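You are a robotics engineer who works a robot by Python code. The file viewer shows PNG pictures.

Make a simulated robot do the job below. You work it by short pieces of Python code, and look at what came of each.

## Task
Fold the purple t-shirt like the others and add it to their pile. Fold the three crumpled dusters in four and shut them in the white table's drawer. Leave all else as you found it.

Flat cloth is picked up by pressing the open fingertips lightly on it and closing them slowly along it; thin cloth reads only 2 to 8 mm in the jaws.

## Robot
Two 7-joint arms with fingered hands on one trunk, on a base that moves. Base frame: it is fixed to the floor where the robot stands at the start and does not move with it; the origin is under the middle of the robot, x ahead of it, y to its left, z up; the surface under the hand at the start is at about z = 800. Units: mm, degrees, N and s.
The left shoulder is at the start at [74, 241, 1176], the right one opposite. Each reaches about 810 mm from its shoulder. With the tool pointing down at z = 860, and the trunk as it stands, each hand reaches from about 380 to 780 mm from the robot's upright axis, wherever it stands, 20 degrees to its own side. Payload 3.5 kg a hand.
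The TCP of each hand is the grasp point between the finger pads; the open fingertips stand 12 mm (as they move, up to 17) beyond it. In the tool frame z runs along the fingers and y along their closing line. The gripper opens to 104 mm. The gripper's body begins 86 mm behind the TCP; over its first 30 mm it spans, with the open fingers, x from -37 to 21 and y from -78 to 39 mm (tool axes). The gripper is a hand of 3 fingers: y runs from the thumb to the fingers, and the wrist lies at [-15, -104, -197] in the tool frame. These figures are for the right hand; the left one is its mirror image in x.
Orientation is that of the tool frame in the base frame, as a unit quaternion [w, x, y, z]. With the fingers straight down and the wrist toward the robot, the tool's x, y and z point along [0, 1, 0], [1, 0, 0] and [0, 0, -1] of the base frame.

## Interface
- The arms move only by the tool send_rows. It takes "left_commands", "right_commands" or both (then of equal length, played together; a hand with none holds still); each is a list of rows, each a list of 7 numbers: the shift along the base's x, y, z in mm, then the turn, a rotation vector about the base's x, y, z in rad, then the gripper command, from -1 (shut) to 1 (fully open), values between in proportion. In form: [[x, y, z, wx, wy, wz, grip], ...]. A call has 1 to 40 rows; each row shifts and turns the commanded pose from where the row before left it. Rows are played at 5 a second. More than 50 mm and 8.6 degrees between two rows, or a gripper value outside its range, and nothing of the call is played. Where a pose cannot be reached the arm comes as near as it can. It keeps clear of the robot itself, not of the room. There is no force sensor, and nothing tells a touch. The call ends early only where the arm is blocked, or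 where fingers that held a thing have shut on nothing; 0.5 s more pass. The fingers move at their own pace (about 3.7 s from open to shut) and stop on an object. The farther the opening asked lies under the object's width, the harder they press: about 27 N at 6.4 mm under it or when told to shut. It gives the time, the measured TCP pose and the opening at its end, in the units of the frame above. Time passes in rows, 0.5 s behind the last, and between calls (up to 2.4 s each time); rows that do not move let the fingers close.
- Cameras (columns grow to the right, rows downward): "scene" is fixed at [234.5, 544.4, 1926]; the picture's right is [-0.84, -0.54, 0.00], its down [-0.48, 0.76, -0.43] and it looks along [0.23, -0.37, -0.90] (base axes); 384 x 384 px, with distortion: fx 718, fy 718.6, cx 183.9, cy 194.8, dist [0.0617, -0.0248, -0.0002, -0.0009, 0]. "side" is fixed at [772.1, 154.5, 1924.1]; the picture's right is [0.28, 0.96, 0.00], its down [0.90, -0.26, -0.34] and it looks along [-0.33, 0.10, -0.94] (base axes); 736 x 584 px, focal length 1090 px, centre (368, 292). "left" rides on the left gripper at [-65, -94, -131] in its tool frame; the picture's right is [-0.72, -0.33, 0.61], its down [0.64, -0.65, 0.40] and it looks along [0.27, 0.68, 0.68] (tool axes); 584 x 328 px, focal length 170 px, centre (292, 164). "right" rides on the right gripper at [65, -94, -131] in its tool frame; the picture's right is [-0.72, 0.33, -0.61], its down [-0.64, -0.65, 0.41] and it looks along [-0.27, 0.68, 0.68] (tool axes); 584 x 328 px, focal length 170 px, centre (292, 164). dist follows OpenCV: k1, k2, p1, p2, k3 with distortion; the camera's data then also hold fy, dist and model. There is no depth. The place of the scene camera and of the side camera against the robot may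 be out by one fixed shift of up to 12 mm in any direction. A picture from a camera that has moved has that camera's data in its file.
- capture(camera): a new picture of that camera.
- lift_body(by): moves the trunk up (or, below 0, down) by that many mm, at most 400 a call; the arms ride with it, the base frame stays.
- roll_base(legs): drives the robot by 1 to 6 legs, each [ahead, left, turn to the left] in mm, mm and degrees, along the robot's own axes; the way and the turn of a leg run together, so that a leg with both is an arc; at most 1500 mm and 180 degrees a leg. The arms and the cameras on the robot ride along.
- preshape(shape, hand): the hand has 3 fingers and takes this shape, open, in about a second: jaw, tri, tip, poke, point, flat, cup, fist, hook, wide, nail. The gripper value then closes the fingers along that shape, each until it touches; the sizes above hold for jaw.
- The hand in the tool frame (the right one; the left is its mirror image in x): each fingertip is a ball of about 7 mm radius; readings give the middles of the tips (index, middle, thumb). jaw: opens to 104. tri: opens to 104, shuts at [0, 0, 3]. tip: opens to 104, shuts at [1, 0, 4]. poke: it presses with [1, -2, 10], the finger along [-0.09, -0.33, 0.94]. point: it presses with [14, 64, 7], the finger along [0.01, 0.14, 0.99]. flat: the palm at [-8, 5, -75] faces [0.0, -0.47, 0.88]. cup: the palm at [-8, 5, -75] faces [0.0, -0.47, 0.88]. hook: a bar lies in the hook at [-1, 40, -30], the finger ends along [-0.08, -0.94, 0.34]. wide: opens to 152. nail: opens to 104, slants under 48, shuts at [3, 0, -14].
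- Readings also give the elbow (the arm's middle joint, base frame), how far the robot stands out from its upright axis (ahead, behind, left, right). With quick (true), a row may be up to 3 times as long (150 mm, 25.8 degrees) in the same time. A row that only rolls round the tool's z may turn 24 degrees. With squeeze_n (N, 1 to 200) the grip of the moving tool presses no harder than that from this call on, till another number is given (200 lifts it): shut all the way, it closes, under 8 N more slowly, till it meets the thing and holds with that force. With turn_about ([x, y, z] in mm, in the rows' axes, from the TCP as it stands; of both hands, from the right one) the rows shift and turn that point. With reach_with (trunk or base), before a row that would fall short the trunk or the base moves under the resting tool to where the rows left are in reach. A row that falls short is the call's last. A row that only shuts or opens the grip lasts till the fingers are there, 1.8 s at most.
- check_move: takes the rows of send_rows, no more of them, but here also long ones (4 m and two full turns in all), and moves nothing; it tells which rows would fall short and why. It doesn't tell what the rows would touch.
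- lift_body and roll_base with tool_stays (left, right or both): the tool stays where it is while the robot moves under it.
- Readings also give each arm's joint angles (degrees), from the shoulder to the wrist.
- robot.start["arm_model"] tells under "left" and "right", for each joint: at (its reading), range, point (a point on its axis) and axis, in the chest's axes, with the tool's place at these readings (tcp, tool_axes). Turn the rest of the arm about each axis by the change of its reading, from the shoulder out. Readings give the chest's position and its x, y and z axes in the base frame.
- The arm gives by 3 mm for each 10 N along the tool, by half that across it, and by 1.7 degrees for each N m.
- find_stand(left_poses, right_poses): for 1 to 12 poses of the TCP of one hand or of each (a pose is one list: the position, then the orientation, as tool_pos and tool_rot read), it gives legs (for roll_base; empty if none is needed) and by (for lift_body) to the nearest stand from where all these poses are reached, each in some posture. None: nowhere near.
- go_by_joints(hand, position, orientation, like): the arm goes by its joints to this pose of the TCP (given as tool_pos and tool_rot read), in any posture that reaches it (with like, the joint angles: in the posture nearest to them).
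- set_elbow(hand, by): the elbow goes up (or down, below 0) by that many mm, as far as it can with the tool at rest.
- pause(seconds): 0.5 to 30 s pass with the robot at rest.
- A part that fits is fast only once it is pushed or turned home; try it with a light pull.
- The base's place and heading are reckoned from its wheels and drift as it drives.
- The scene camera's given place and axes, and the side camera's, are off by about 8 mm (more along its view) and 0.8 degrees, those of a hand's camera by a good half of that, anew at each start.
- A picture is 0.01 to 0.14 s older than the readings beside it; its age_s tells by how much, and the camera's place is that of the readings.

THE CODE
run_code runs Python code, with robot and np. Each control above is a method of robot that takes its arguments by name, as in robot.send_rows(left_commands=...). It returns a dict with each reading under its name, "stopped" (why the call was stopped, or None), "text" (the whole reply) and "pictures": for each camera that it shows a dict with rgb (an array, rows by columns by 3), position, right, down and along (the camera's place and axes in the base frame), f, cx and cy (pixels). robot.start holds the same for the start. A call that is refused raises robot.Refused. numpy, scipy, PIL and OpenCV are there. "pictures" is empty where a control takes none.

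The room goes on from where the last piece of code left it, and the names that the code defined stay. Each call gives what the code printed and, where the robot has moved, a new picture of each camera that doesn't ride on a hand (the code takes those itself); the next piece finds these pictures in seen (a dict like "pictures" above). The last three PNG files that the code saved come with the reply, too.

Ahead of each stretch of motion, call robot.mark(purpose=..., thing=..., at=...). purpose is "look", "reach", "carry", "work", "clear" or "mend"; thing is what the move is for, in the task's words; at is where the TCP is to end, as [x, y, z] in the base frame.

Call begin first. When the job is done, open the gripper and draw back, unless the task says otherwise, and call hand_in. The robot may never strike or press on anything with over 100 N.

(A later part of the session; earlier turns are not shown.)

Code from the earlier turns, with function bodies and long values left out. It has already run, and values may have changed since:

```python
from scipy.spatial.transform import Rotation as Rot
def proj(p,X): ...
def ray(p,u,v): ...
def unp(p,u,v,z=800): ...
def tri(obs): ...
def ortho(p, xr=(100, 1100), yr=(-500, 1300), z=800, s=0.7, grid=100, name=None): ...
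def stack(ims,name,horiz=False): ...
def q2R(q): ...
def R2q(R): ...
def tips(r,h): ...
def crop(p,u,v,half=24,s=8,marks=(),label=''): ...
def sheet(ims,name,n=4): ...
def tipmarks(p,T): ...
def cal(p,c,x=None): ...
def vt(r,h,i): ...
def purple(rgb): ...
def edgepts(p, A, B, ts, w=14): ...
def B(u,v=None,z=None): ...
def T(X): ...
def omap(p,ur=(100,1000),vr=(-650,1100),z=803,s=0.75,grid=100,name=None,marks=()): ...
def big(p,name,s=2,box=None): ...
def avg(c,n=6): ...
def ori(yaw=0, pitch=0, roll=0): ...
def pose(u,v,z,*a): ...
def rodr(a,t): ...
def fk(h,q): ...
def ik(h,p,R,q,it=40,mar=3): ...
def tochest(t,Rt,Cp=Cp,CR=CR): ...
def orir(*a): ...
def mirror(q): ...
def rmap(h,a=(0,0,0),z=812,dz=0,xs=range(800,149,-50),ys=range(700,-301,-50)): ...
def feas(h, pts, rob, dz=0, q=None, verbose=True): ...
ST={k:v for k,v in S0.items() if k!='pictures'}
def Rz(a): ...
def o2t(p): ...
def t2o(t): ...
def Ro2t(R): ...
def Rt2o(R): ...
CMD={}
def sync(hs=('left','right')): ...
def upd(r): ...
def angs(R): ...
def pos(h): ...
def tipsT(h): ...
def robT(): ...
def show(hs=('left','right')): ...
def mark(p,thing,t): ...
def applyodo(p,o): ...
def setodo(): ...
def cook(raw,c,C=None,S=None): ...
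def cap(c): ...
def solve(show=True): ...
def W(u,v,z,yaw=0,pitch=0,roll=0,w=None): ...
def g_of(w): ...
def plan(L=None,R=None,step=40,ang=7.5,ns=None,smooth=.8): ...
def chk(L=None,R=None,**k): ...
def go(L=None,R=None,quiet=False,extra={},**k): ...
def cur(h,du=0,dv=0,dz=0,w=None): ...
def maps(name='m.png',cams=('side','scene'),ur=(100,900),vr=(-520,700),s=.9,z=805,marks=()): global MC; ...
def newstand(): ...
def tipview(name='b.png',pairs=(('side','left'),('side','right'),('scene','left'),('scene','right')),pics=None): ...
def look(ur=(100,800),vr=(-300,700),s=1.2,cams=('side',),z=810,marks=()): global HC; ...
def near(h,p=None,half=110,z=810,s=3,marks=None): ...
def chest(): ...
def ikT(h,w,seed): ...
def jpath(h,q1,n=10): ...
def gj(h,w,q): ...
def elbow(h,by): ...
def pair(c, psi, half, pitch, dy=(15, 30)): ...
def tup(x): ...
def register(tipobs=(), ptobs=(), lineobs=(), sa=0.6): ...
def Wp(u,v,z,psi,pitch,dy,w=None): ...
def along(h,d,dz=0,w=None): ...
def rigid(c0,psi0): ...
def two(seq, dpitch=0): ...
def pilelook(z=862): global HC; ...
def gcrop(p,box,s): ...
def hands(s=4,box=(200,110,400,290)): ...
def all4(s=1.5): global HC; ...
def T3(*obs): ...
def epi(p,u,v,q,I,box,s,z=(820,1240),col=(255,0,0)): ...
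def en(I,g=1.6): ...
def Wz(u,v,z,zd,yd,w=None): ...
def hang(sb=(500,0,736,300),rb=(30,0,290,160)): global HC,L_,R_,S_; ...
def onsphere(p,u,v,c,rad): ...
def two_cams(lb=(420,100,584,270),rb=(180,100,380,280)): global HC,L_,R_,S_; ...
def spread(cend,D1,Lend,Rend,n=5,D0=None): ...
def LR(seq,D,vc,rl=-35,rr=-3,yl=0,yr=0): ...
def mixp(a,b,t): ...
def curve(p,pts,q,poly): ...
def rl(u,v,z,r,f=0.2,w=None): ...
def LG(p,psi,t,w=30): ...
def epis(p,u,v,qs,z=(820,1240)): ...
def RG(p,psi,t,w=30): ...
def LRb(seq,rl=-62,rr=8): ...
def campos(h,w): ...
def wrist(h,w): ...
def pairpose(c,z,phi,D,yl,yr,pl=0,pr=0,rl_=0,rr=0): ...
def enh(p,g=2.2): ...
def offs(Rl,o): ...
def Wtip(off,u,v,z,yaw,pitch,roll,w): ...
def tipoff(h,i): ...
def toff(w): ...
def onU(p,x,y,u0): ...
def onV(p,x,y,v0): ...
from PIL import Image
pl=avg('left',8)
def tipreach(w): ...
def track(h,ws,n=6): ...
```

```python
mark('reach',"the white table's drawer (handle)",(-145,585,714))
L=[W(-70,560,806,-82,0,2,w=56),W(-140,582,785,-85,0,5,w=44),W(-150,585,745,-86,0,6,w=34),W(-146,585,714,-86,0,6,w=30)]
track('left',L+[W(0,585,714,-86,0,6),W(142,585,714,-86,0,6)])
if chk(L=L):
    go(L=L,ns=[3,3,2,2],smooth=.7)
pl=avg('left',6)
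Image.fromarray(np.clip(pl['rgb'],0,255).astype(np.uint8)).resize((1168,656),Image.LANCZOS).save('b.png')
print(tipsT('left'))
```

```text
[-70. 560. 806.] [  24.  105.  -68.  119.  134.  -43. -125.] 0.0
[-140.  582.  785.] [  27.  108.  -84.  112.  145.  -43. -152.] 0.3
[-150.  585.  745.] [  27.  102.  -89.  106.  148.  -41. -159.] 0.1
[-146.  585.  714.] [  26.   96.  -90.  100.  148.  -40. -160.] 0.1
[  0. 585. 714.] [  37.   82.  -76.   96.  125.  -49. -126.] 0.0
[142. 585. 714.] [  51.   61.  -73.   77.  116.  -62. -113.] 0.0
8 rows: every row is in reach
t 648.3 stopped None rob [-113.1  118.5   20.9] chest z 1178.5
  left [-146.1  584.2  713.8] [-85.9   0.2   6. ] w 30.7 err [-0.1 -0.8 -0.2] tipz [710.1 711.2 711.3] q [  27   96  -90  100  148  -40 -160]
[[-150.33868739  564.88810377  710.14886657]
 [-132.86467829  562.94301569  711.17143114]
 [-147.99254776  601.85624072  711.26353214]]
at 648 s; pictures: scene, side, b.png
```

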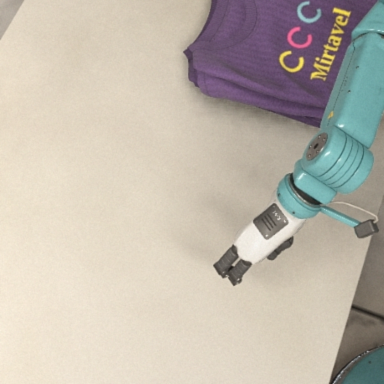

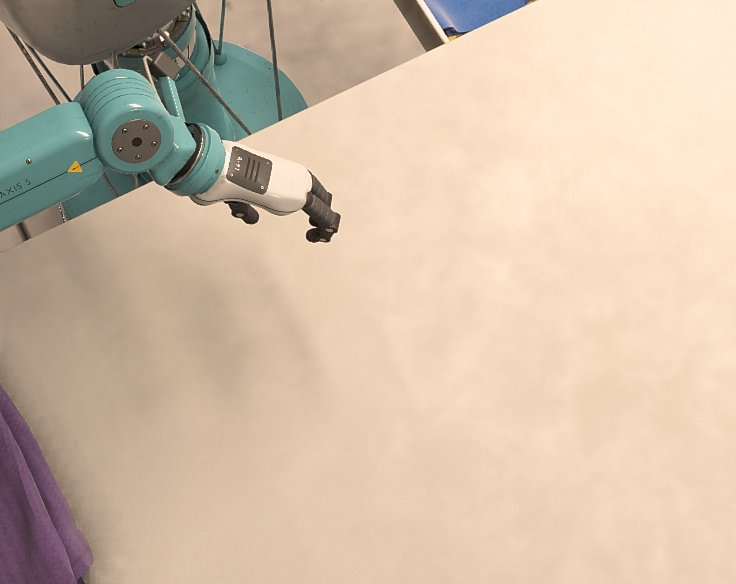

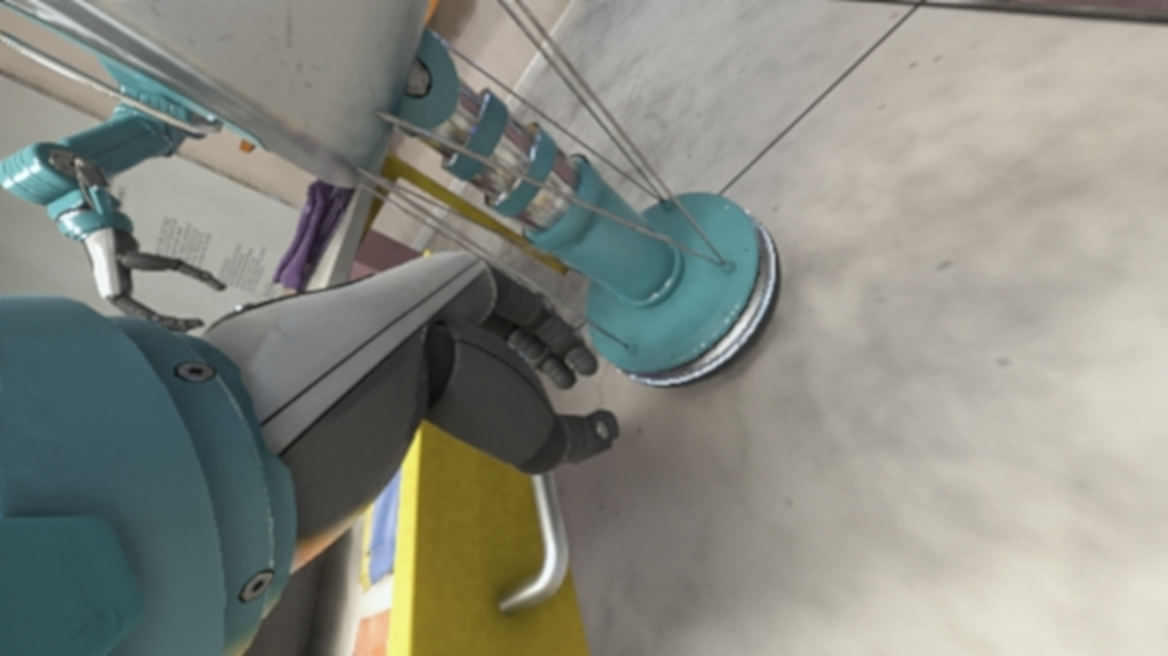

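```python
for (x,y) in [(272,243),(275,260),(277,274)]:
    print((x,y),np.round(T(unp(pl,x,y,726))), np.round(onU(pl,x,y,-108)))
mark('work',"the white table's drawer (push it shut)",(143,585,714))
L=[W(-132,585,714,-86,0,6),W(-115,585,714,-86,0,6),W(95,585,714,-86,0,6),W(118,585,714,-86,0,6),W(126,585,714,-86,0,6)]
go(L=L,ns=[2,2,10,2,1],smooth=.6)
pl=avg('left',6)
Image.fromarray(np.clip(pl['rgb'],0,255).astype(np.uint8)).resize((1168,656),Image.LANCZOS).save('b.png')
print(tipsT('left'))
```

```text
(272, 243) [-111.  618.  726.] [-108.  616.  723.]
(275, 260) [-110.  633.  726.] [-108.  632.  724.]
(277, 274) [-110.  644.  726.] [-108.  644.  725.]
t 652.2 stopped None rob [-113.1  118.5   20.9] chest z 1178.3
  left [124.2 583.7 713.2] [-86.    0.2   6. ] w 28.8 err [-1.8 -1.3 -0.8] tipz [708.8 710.6 710. ] q [  50   64  -75   80  117  -60 -114]
[[120.43094114 560.54474026 708.78387815]
 [137.34624831 562.43800083 710.56936066]
 [122.28137842 606.89153834 709.983957  ]]
at 652 s; pictures: scene, side, b.png
```

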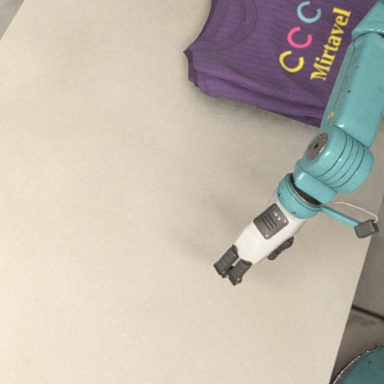

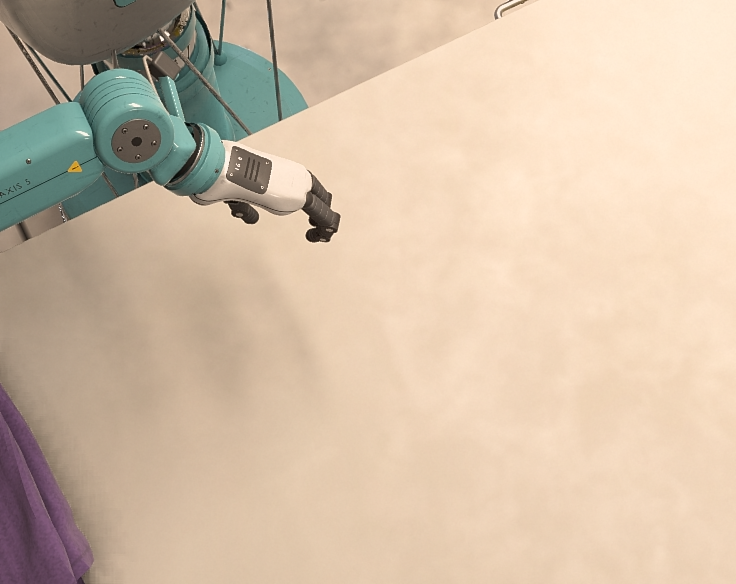

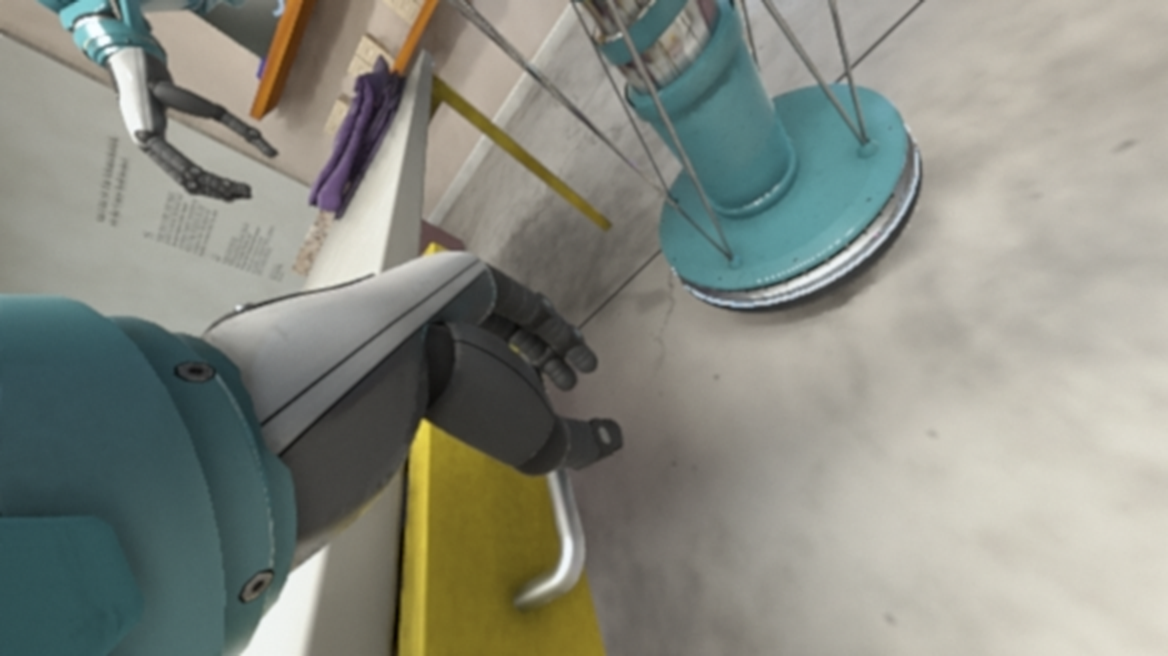

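```python
for (x,y) in [(279,243),(284,260),(287,274)]:
    print((x,y),np.round(T(unp(pl,x,y,725))))
for (x,y) in [(214,225),(214,270),(213,320)]:
    print('front top edge',(x,y),np.round(T(unp(pl,x,y,771))))
for (x,y) in [(204,232),(200,280),(197,320)]:
    print('table lower edge',(x,y),np.round(T(unp(pl,x,y,772))))
for (x,y) in [(163,285),(156,320)]:
    print('table top edge',(x,y),np.round(T(unp(pl,x,y,801))))
gcrop(pl,(140,200,320,328),6).save('a.png')
```

```text
(279, 243) [151. 621. 725.]
(284, 260) [150. 637. 725.]
(287, 274) [150. 647. 725.]
front top edge (214, 225) [184. 591. 771.]
front top edge (214, 270) [183. 630. 771.]
front top edge (213, 320) [182. 661. 771.]
table lower edge (204, 232) [203. 588. 772.]
table lower edge (200, 280) [204. 630. 772.]
table lower edge (197, 320) [205. 656. 772.]
table top edge (163, 285) [195. 633. 801.]
table top edge (156, 320) [196. 652. 801.]
at 652 s; pictures: a.png
```

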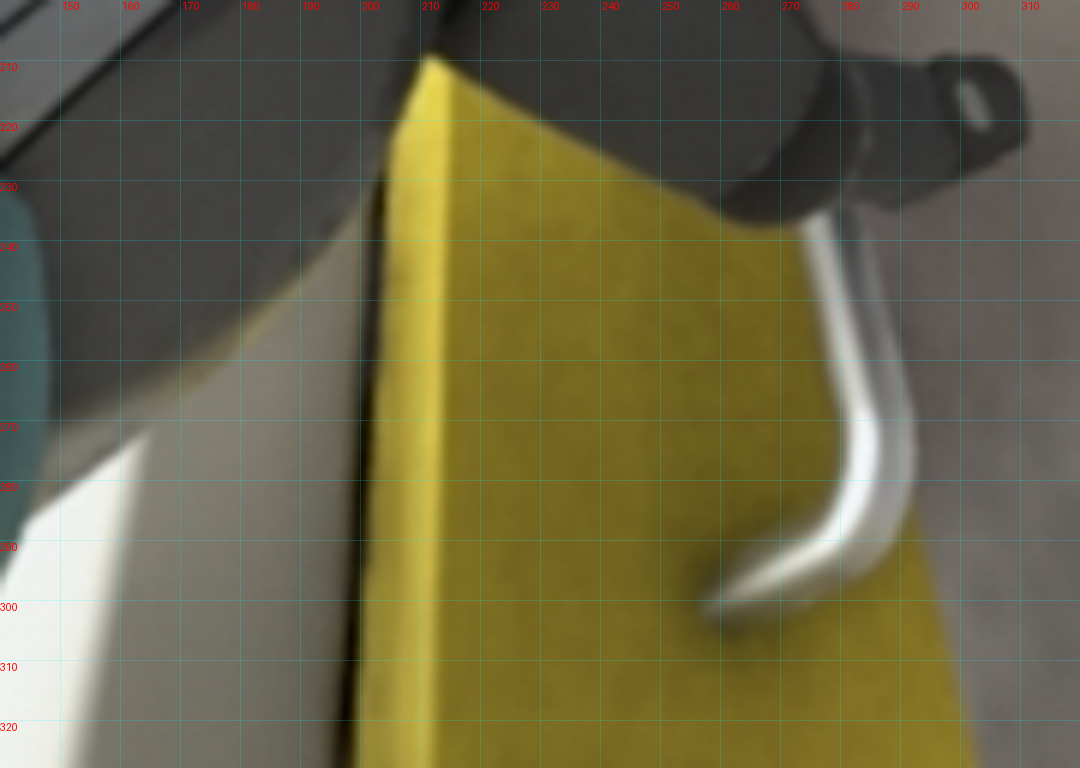

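```python
go(L=[W(138,585,714,-86,0,6),W(145.5,585,714,-86,0,6)],ns=[2,2],smooth=0)
pl=avg('left',6)
gcrop(pl,(140,200,320,328),6).save('a.png')
print(tipsT('left'))
```

```text
t 653.5 stopped None rob [-113.2  118.5   20.9] chest z 1178.3
  left [142.7 584.2 713.2] [-86.1   0.2   5.9] w 29.8 err [-2.8 -0.8 -0.8] tipz [708.8 709.8 710. ] q [  52   61  -74   77  116  -62 -113]
[[138.9165821  561.06767123 708.78571197]
 [155.00805797 562.86415305 709.84734155]
 [140.87379126 607.40987128 709.99394518]]
at 653 s; pictures: scene, side, a.png
```

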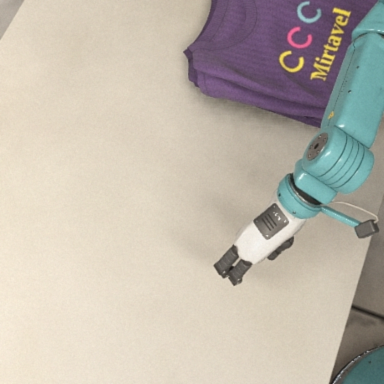

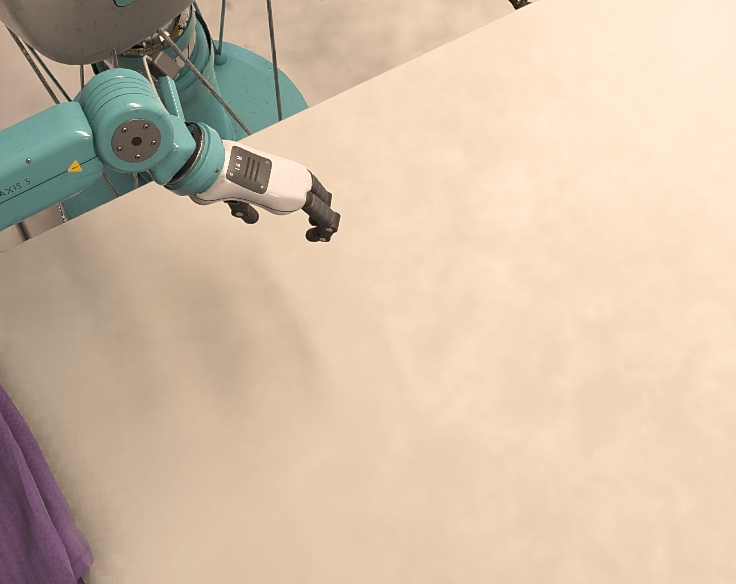

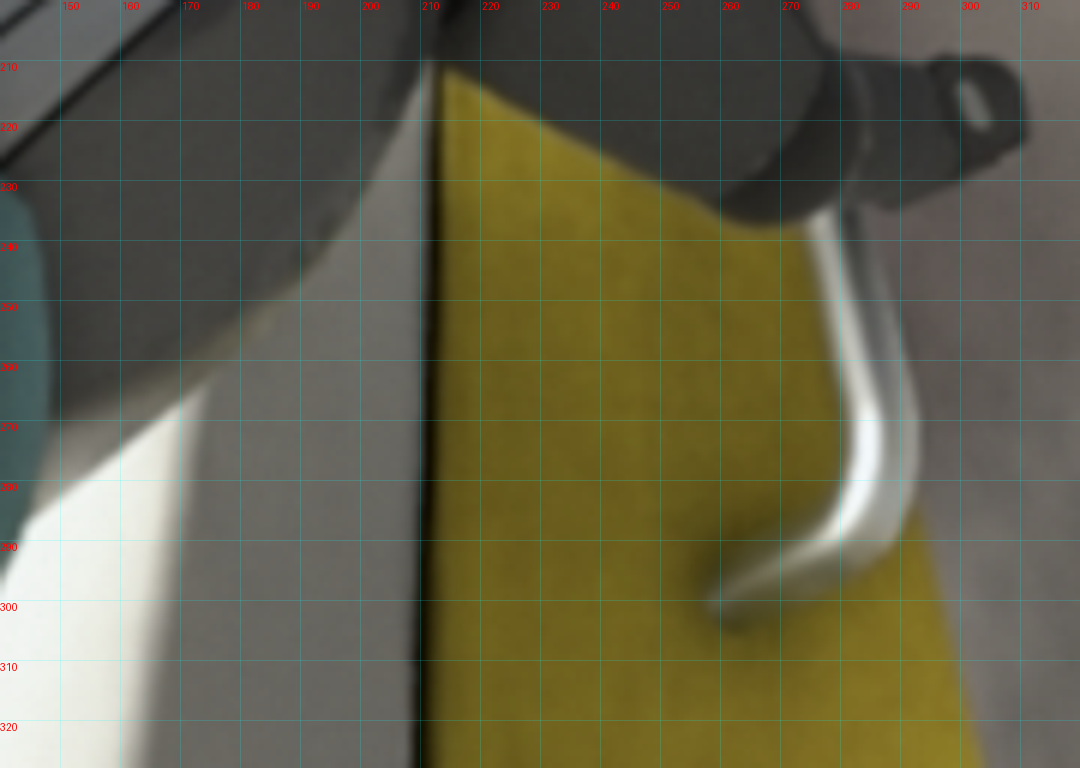

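```python
p0=pl
go(L=[W(147.7,585,714,-86,0,6)],ns=[1],smooth=0)
pl=avg('left',6)
print(tipsT('left'))
stack([gcrop(p0,(190,230,310,328),6),gcrop(pl,(190,230,310,328),6)],'a.png',True)
for p in (p0,pl):
    g=p['rgb'].astype(float).mean(2)
    row=g[255:265].mean(0); i=270+np.argmax(row[270:295]); 
    a,b,c=row[i-1:i+2]; x=i+0.5*(a-c)/(a-2*b+c)
    print('bar highlight',round(x,2),np.round(T(unp(p,x,260,725)),1))
```

```text
t 654.1 stopped None rob [-113.2  118.5   20.9] chest z 1178.3
  left [142.9 583.9 713.3] [-86.3   0.2   5.8] w 29.1 err [-4.8 -1.2 -0.7] tipz [708.9 710.5 710.1] q [  52   61  -74   77  116  -62 -113]
[[138.94440312 560.74003762 708.93177818]
 [154.8666304  562.76476854 710.54210204]
 [141.0914675  607.07585316 710.0597465 ]]
bar highlight 281.92 [170.6 636.  725. ]
bar highlight 282.5 [170.3 635.9 725. ]
at 654 s; pictures: scene, side, a.png
```

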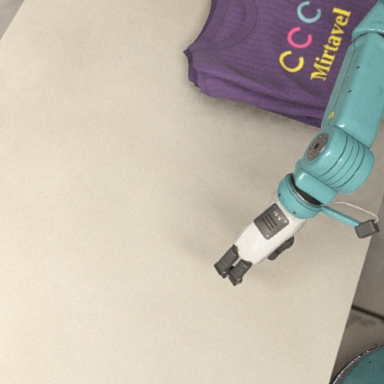

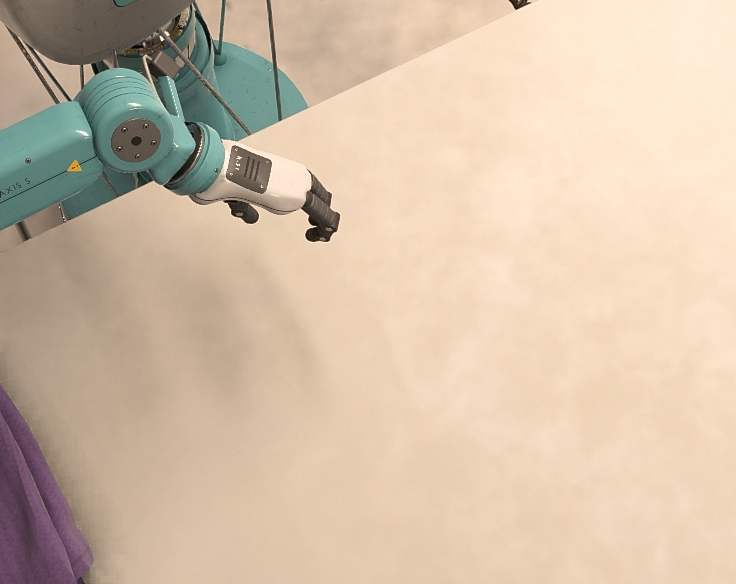

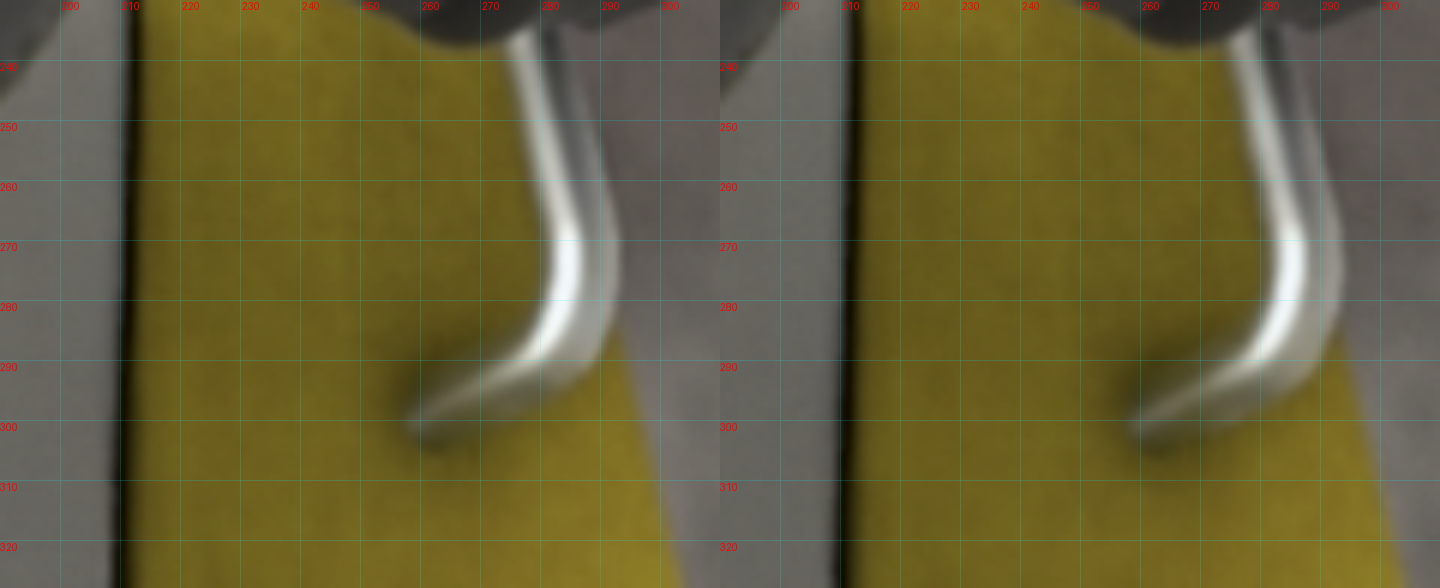

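```python
mark('clear',"the white table's drawer",(55,570,860))
L=[W(115,585,716,-86,0,5,w=42),W(65,578,775,-85,0,2,w=72),W(55,570,860,-85,0,0,w=104)]
R=[cur('right',-3,0,6,w=60),cur('right',-12,0,20,w=82),cur('right',-20,0,35,w=104)]
if chk(L=L,R=R,ns=[2,5,5]):
    go(L=L,R=R,ns=[2,5,5],smooth=.7)
pl=avg('left',6);pr=avg('right',6)
Image.fromarray(np.clip(pl['rgb'],0,255).astype(np.uint8)).resize((1168,656),Image.LANCZOS).save('a.png')
Image.fromarray(np.clip(pr['rgb'],0,255).astype(np.uint8)).resize((1168,656),Image.LANCZOS).save('b.png')
ps=avg('scene',6)
Image.fromarray(np.clip(ps['rgb'],0,255).astype(np.uint8)).resize((768,768),Image.LANCZOS).save('c.png')
```

```text
12 rows: every row is in reach
t 657.1 stopped None rob [-113.1  118.5   20.9] chest z 1178.3
  left [ 55.2 569.1 860.2] [-84.8   0.    0.2] w 97.6 err [ 0.2 -0.9  0.2] tipz [857.3 856.7 858.9] q [ 54  87 -66 110 120 -69 -95]
  right [342.3 118.5 955.3] [52.1  3.  -0.2] w 97.9 err [ 2.3 -1.5  0.3] tipz [955.4 954.1 950.9] q [ 76  61 -71 138  53 -68  47]
at 660 s; pictures: scene, side, a.png, b.png, c.png
```

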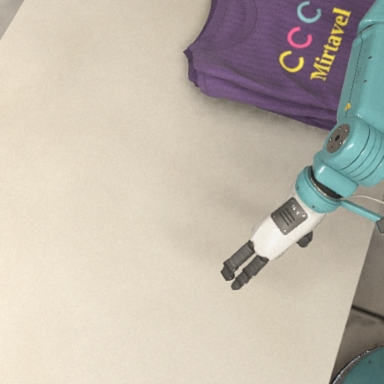

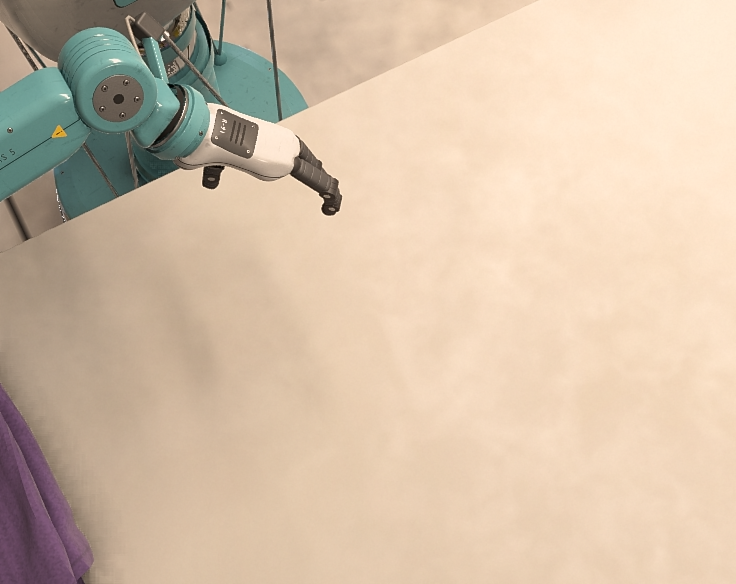

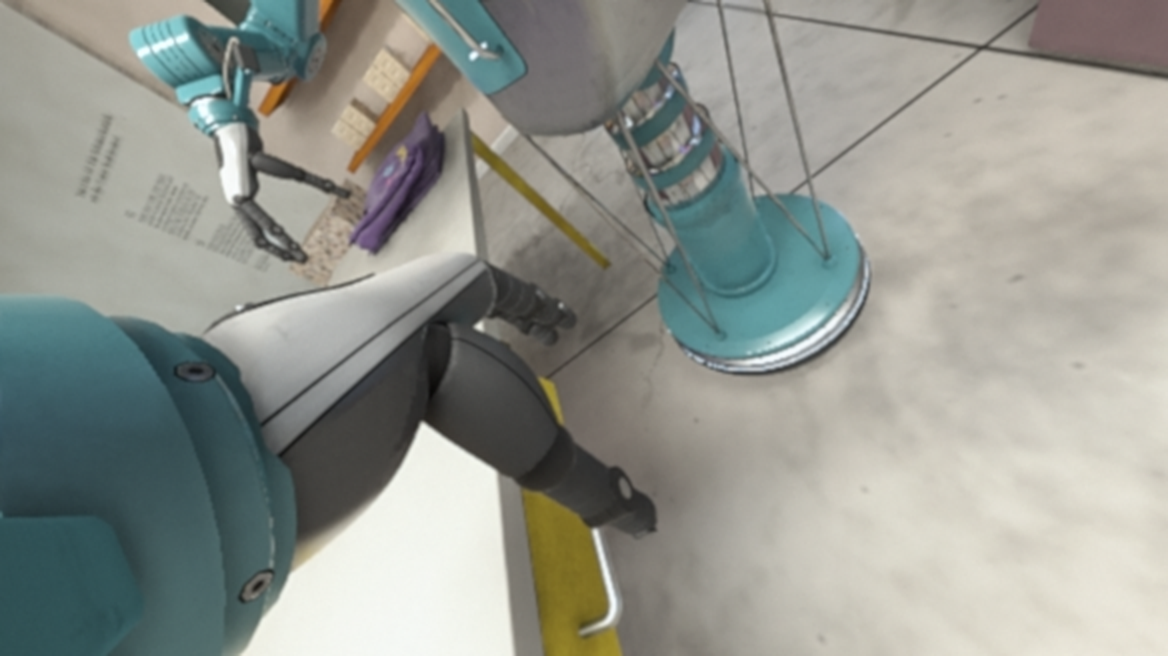

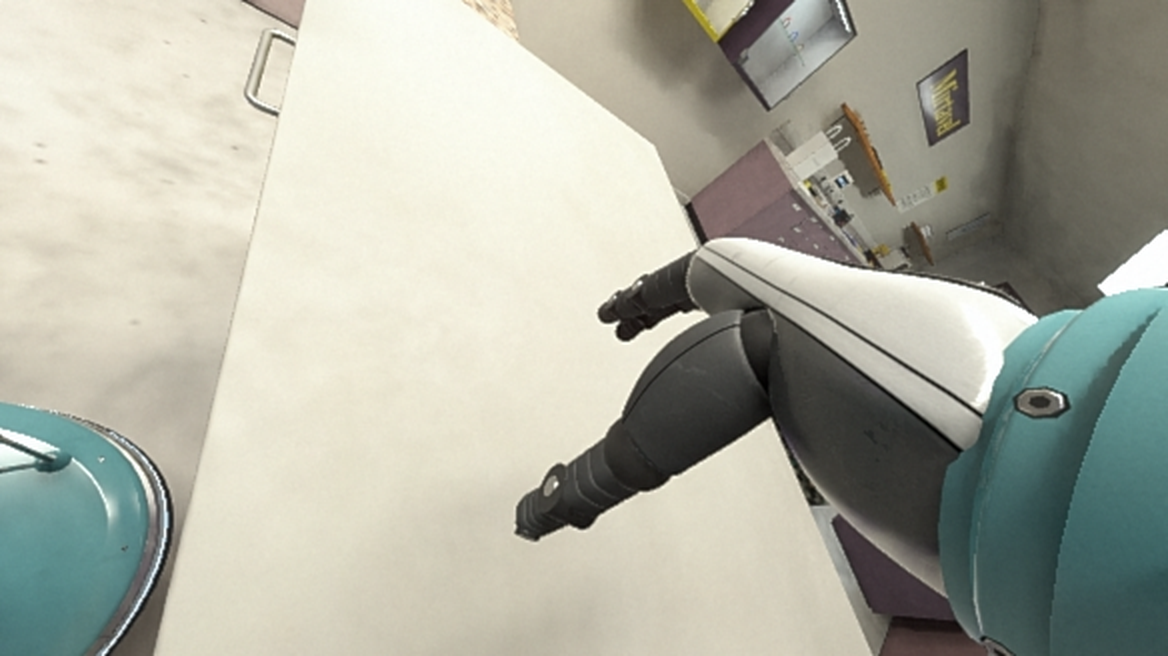

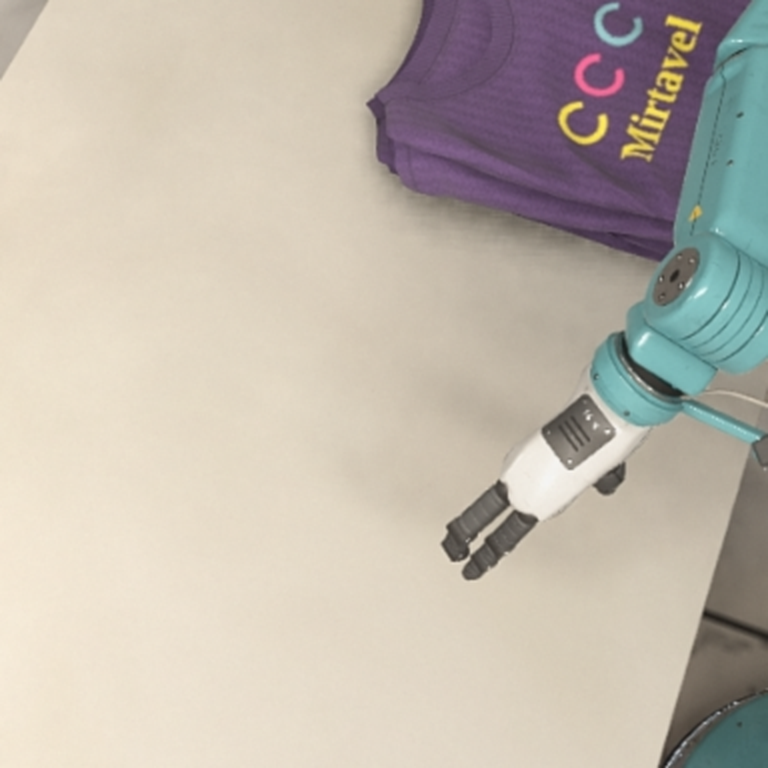

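```python
for (x,y) in [(300,272),(304,288),(307,300)]:
    print((x,y),np.round(T(unp(pl,x,y,725))))
gcrop(pl,(240,230,330,328),8).save('a.png')
```

```text
(300, 272) [167. 607. 725.]
(304, 288) [167. 629. 725.]
(307, 300) [167. 645. 725.]
at 660 s; pictures: a.png
```

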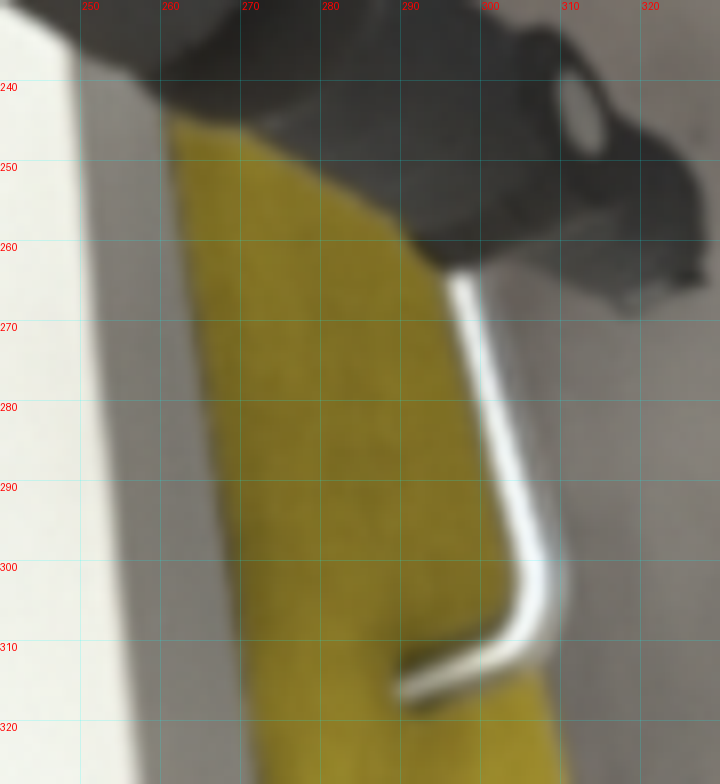

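Request:
hand_in()

```text
Handed in.
```

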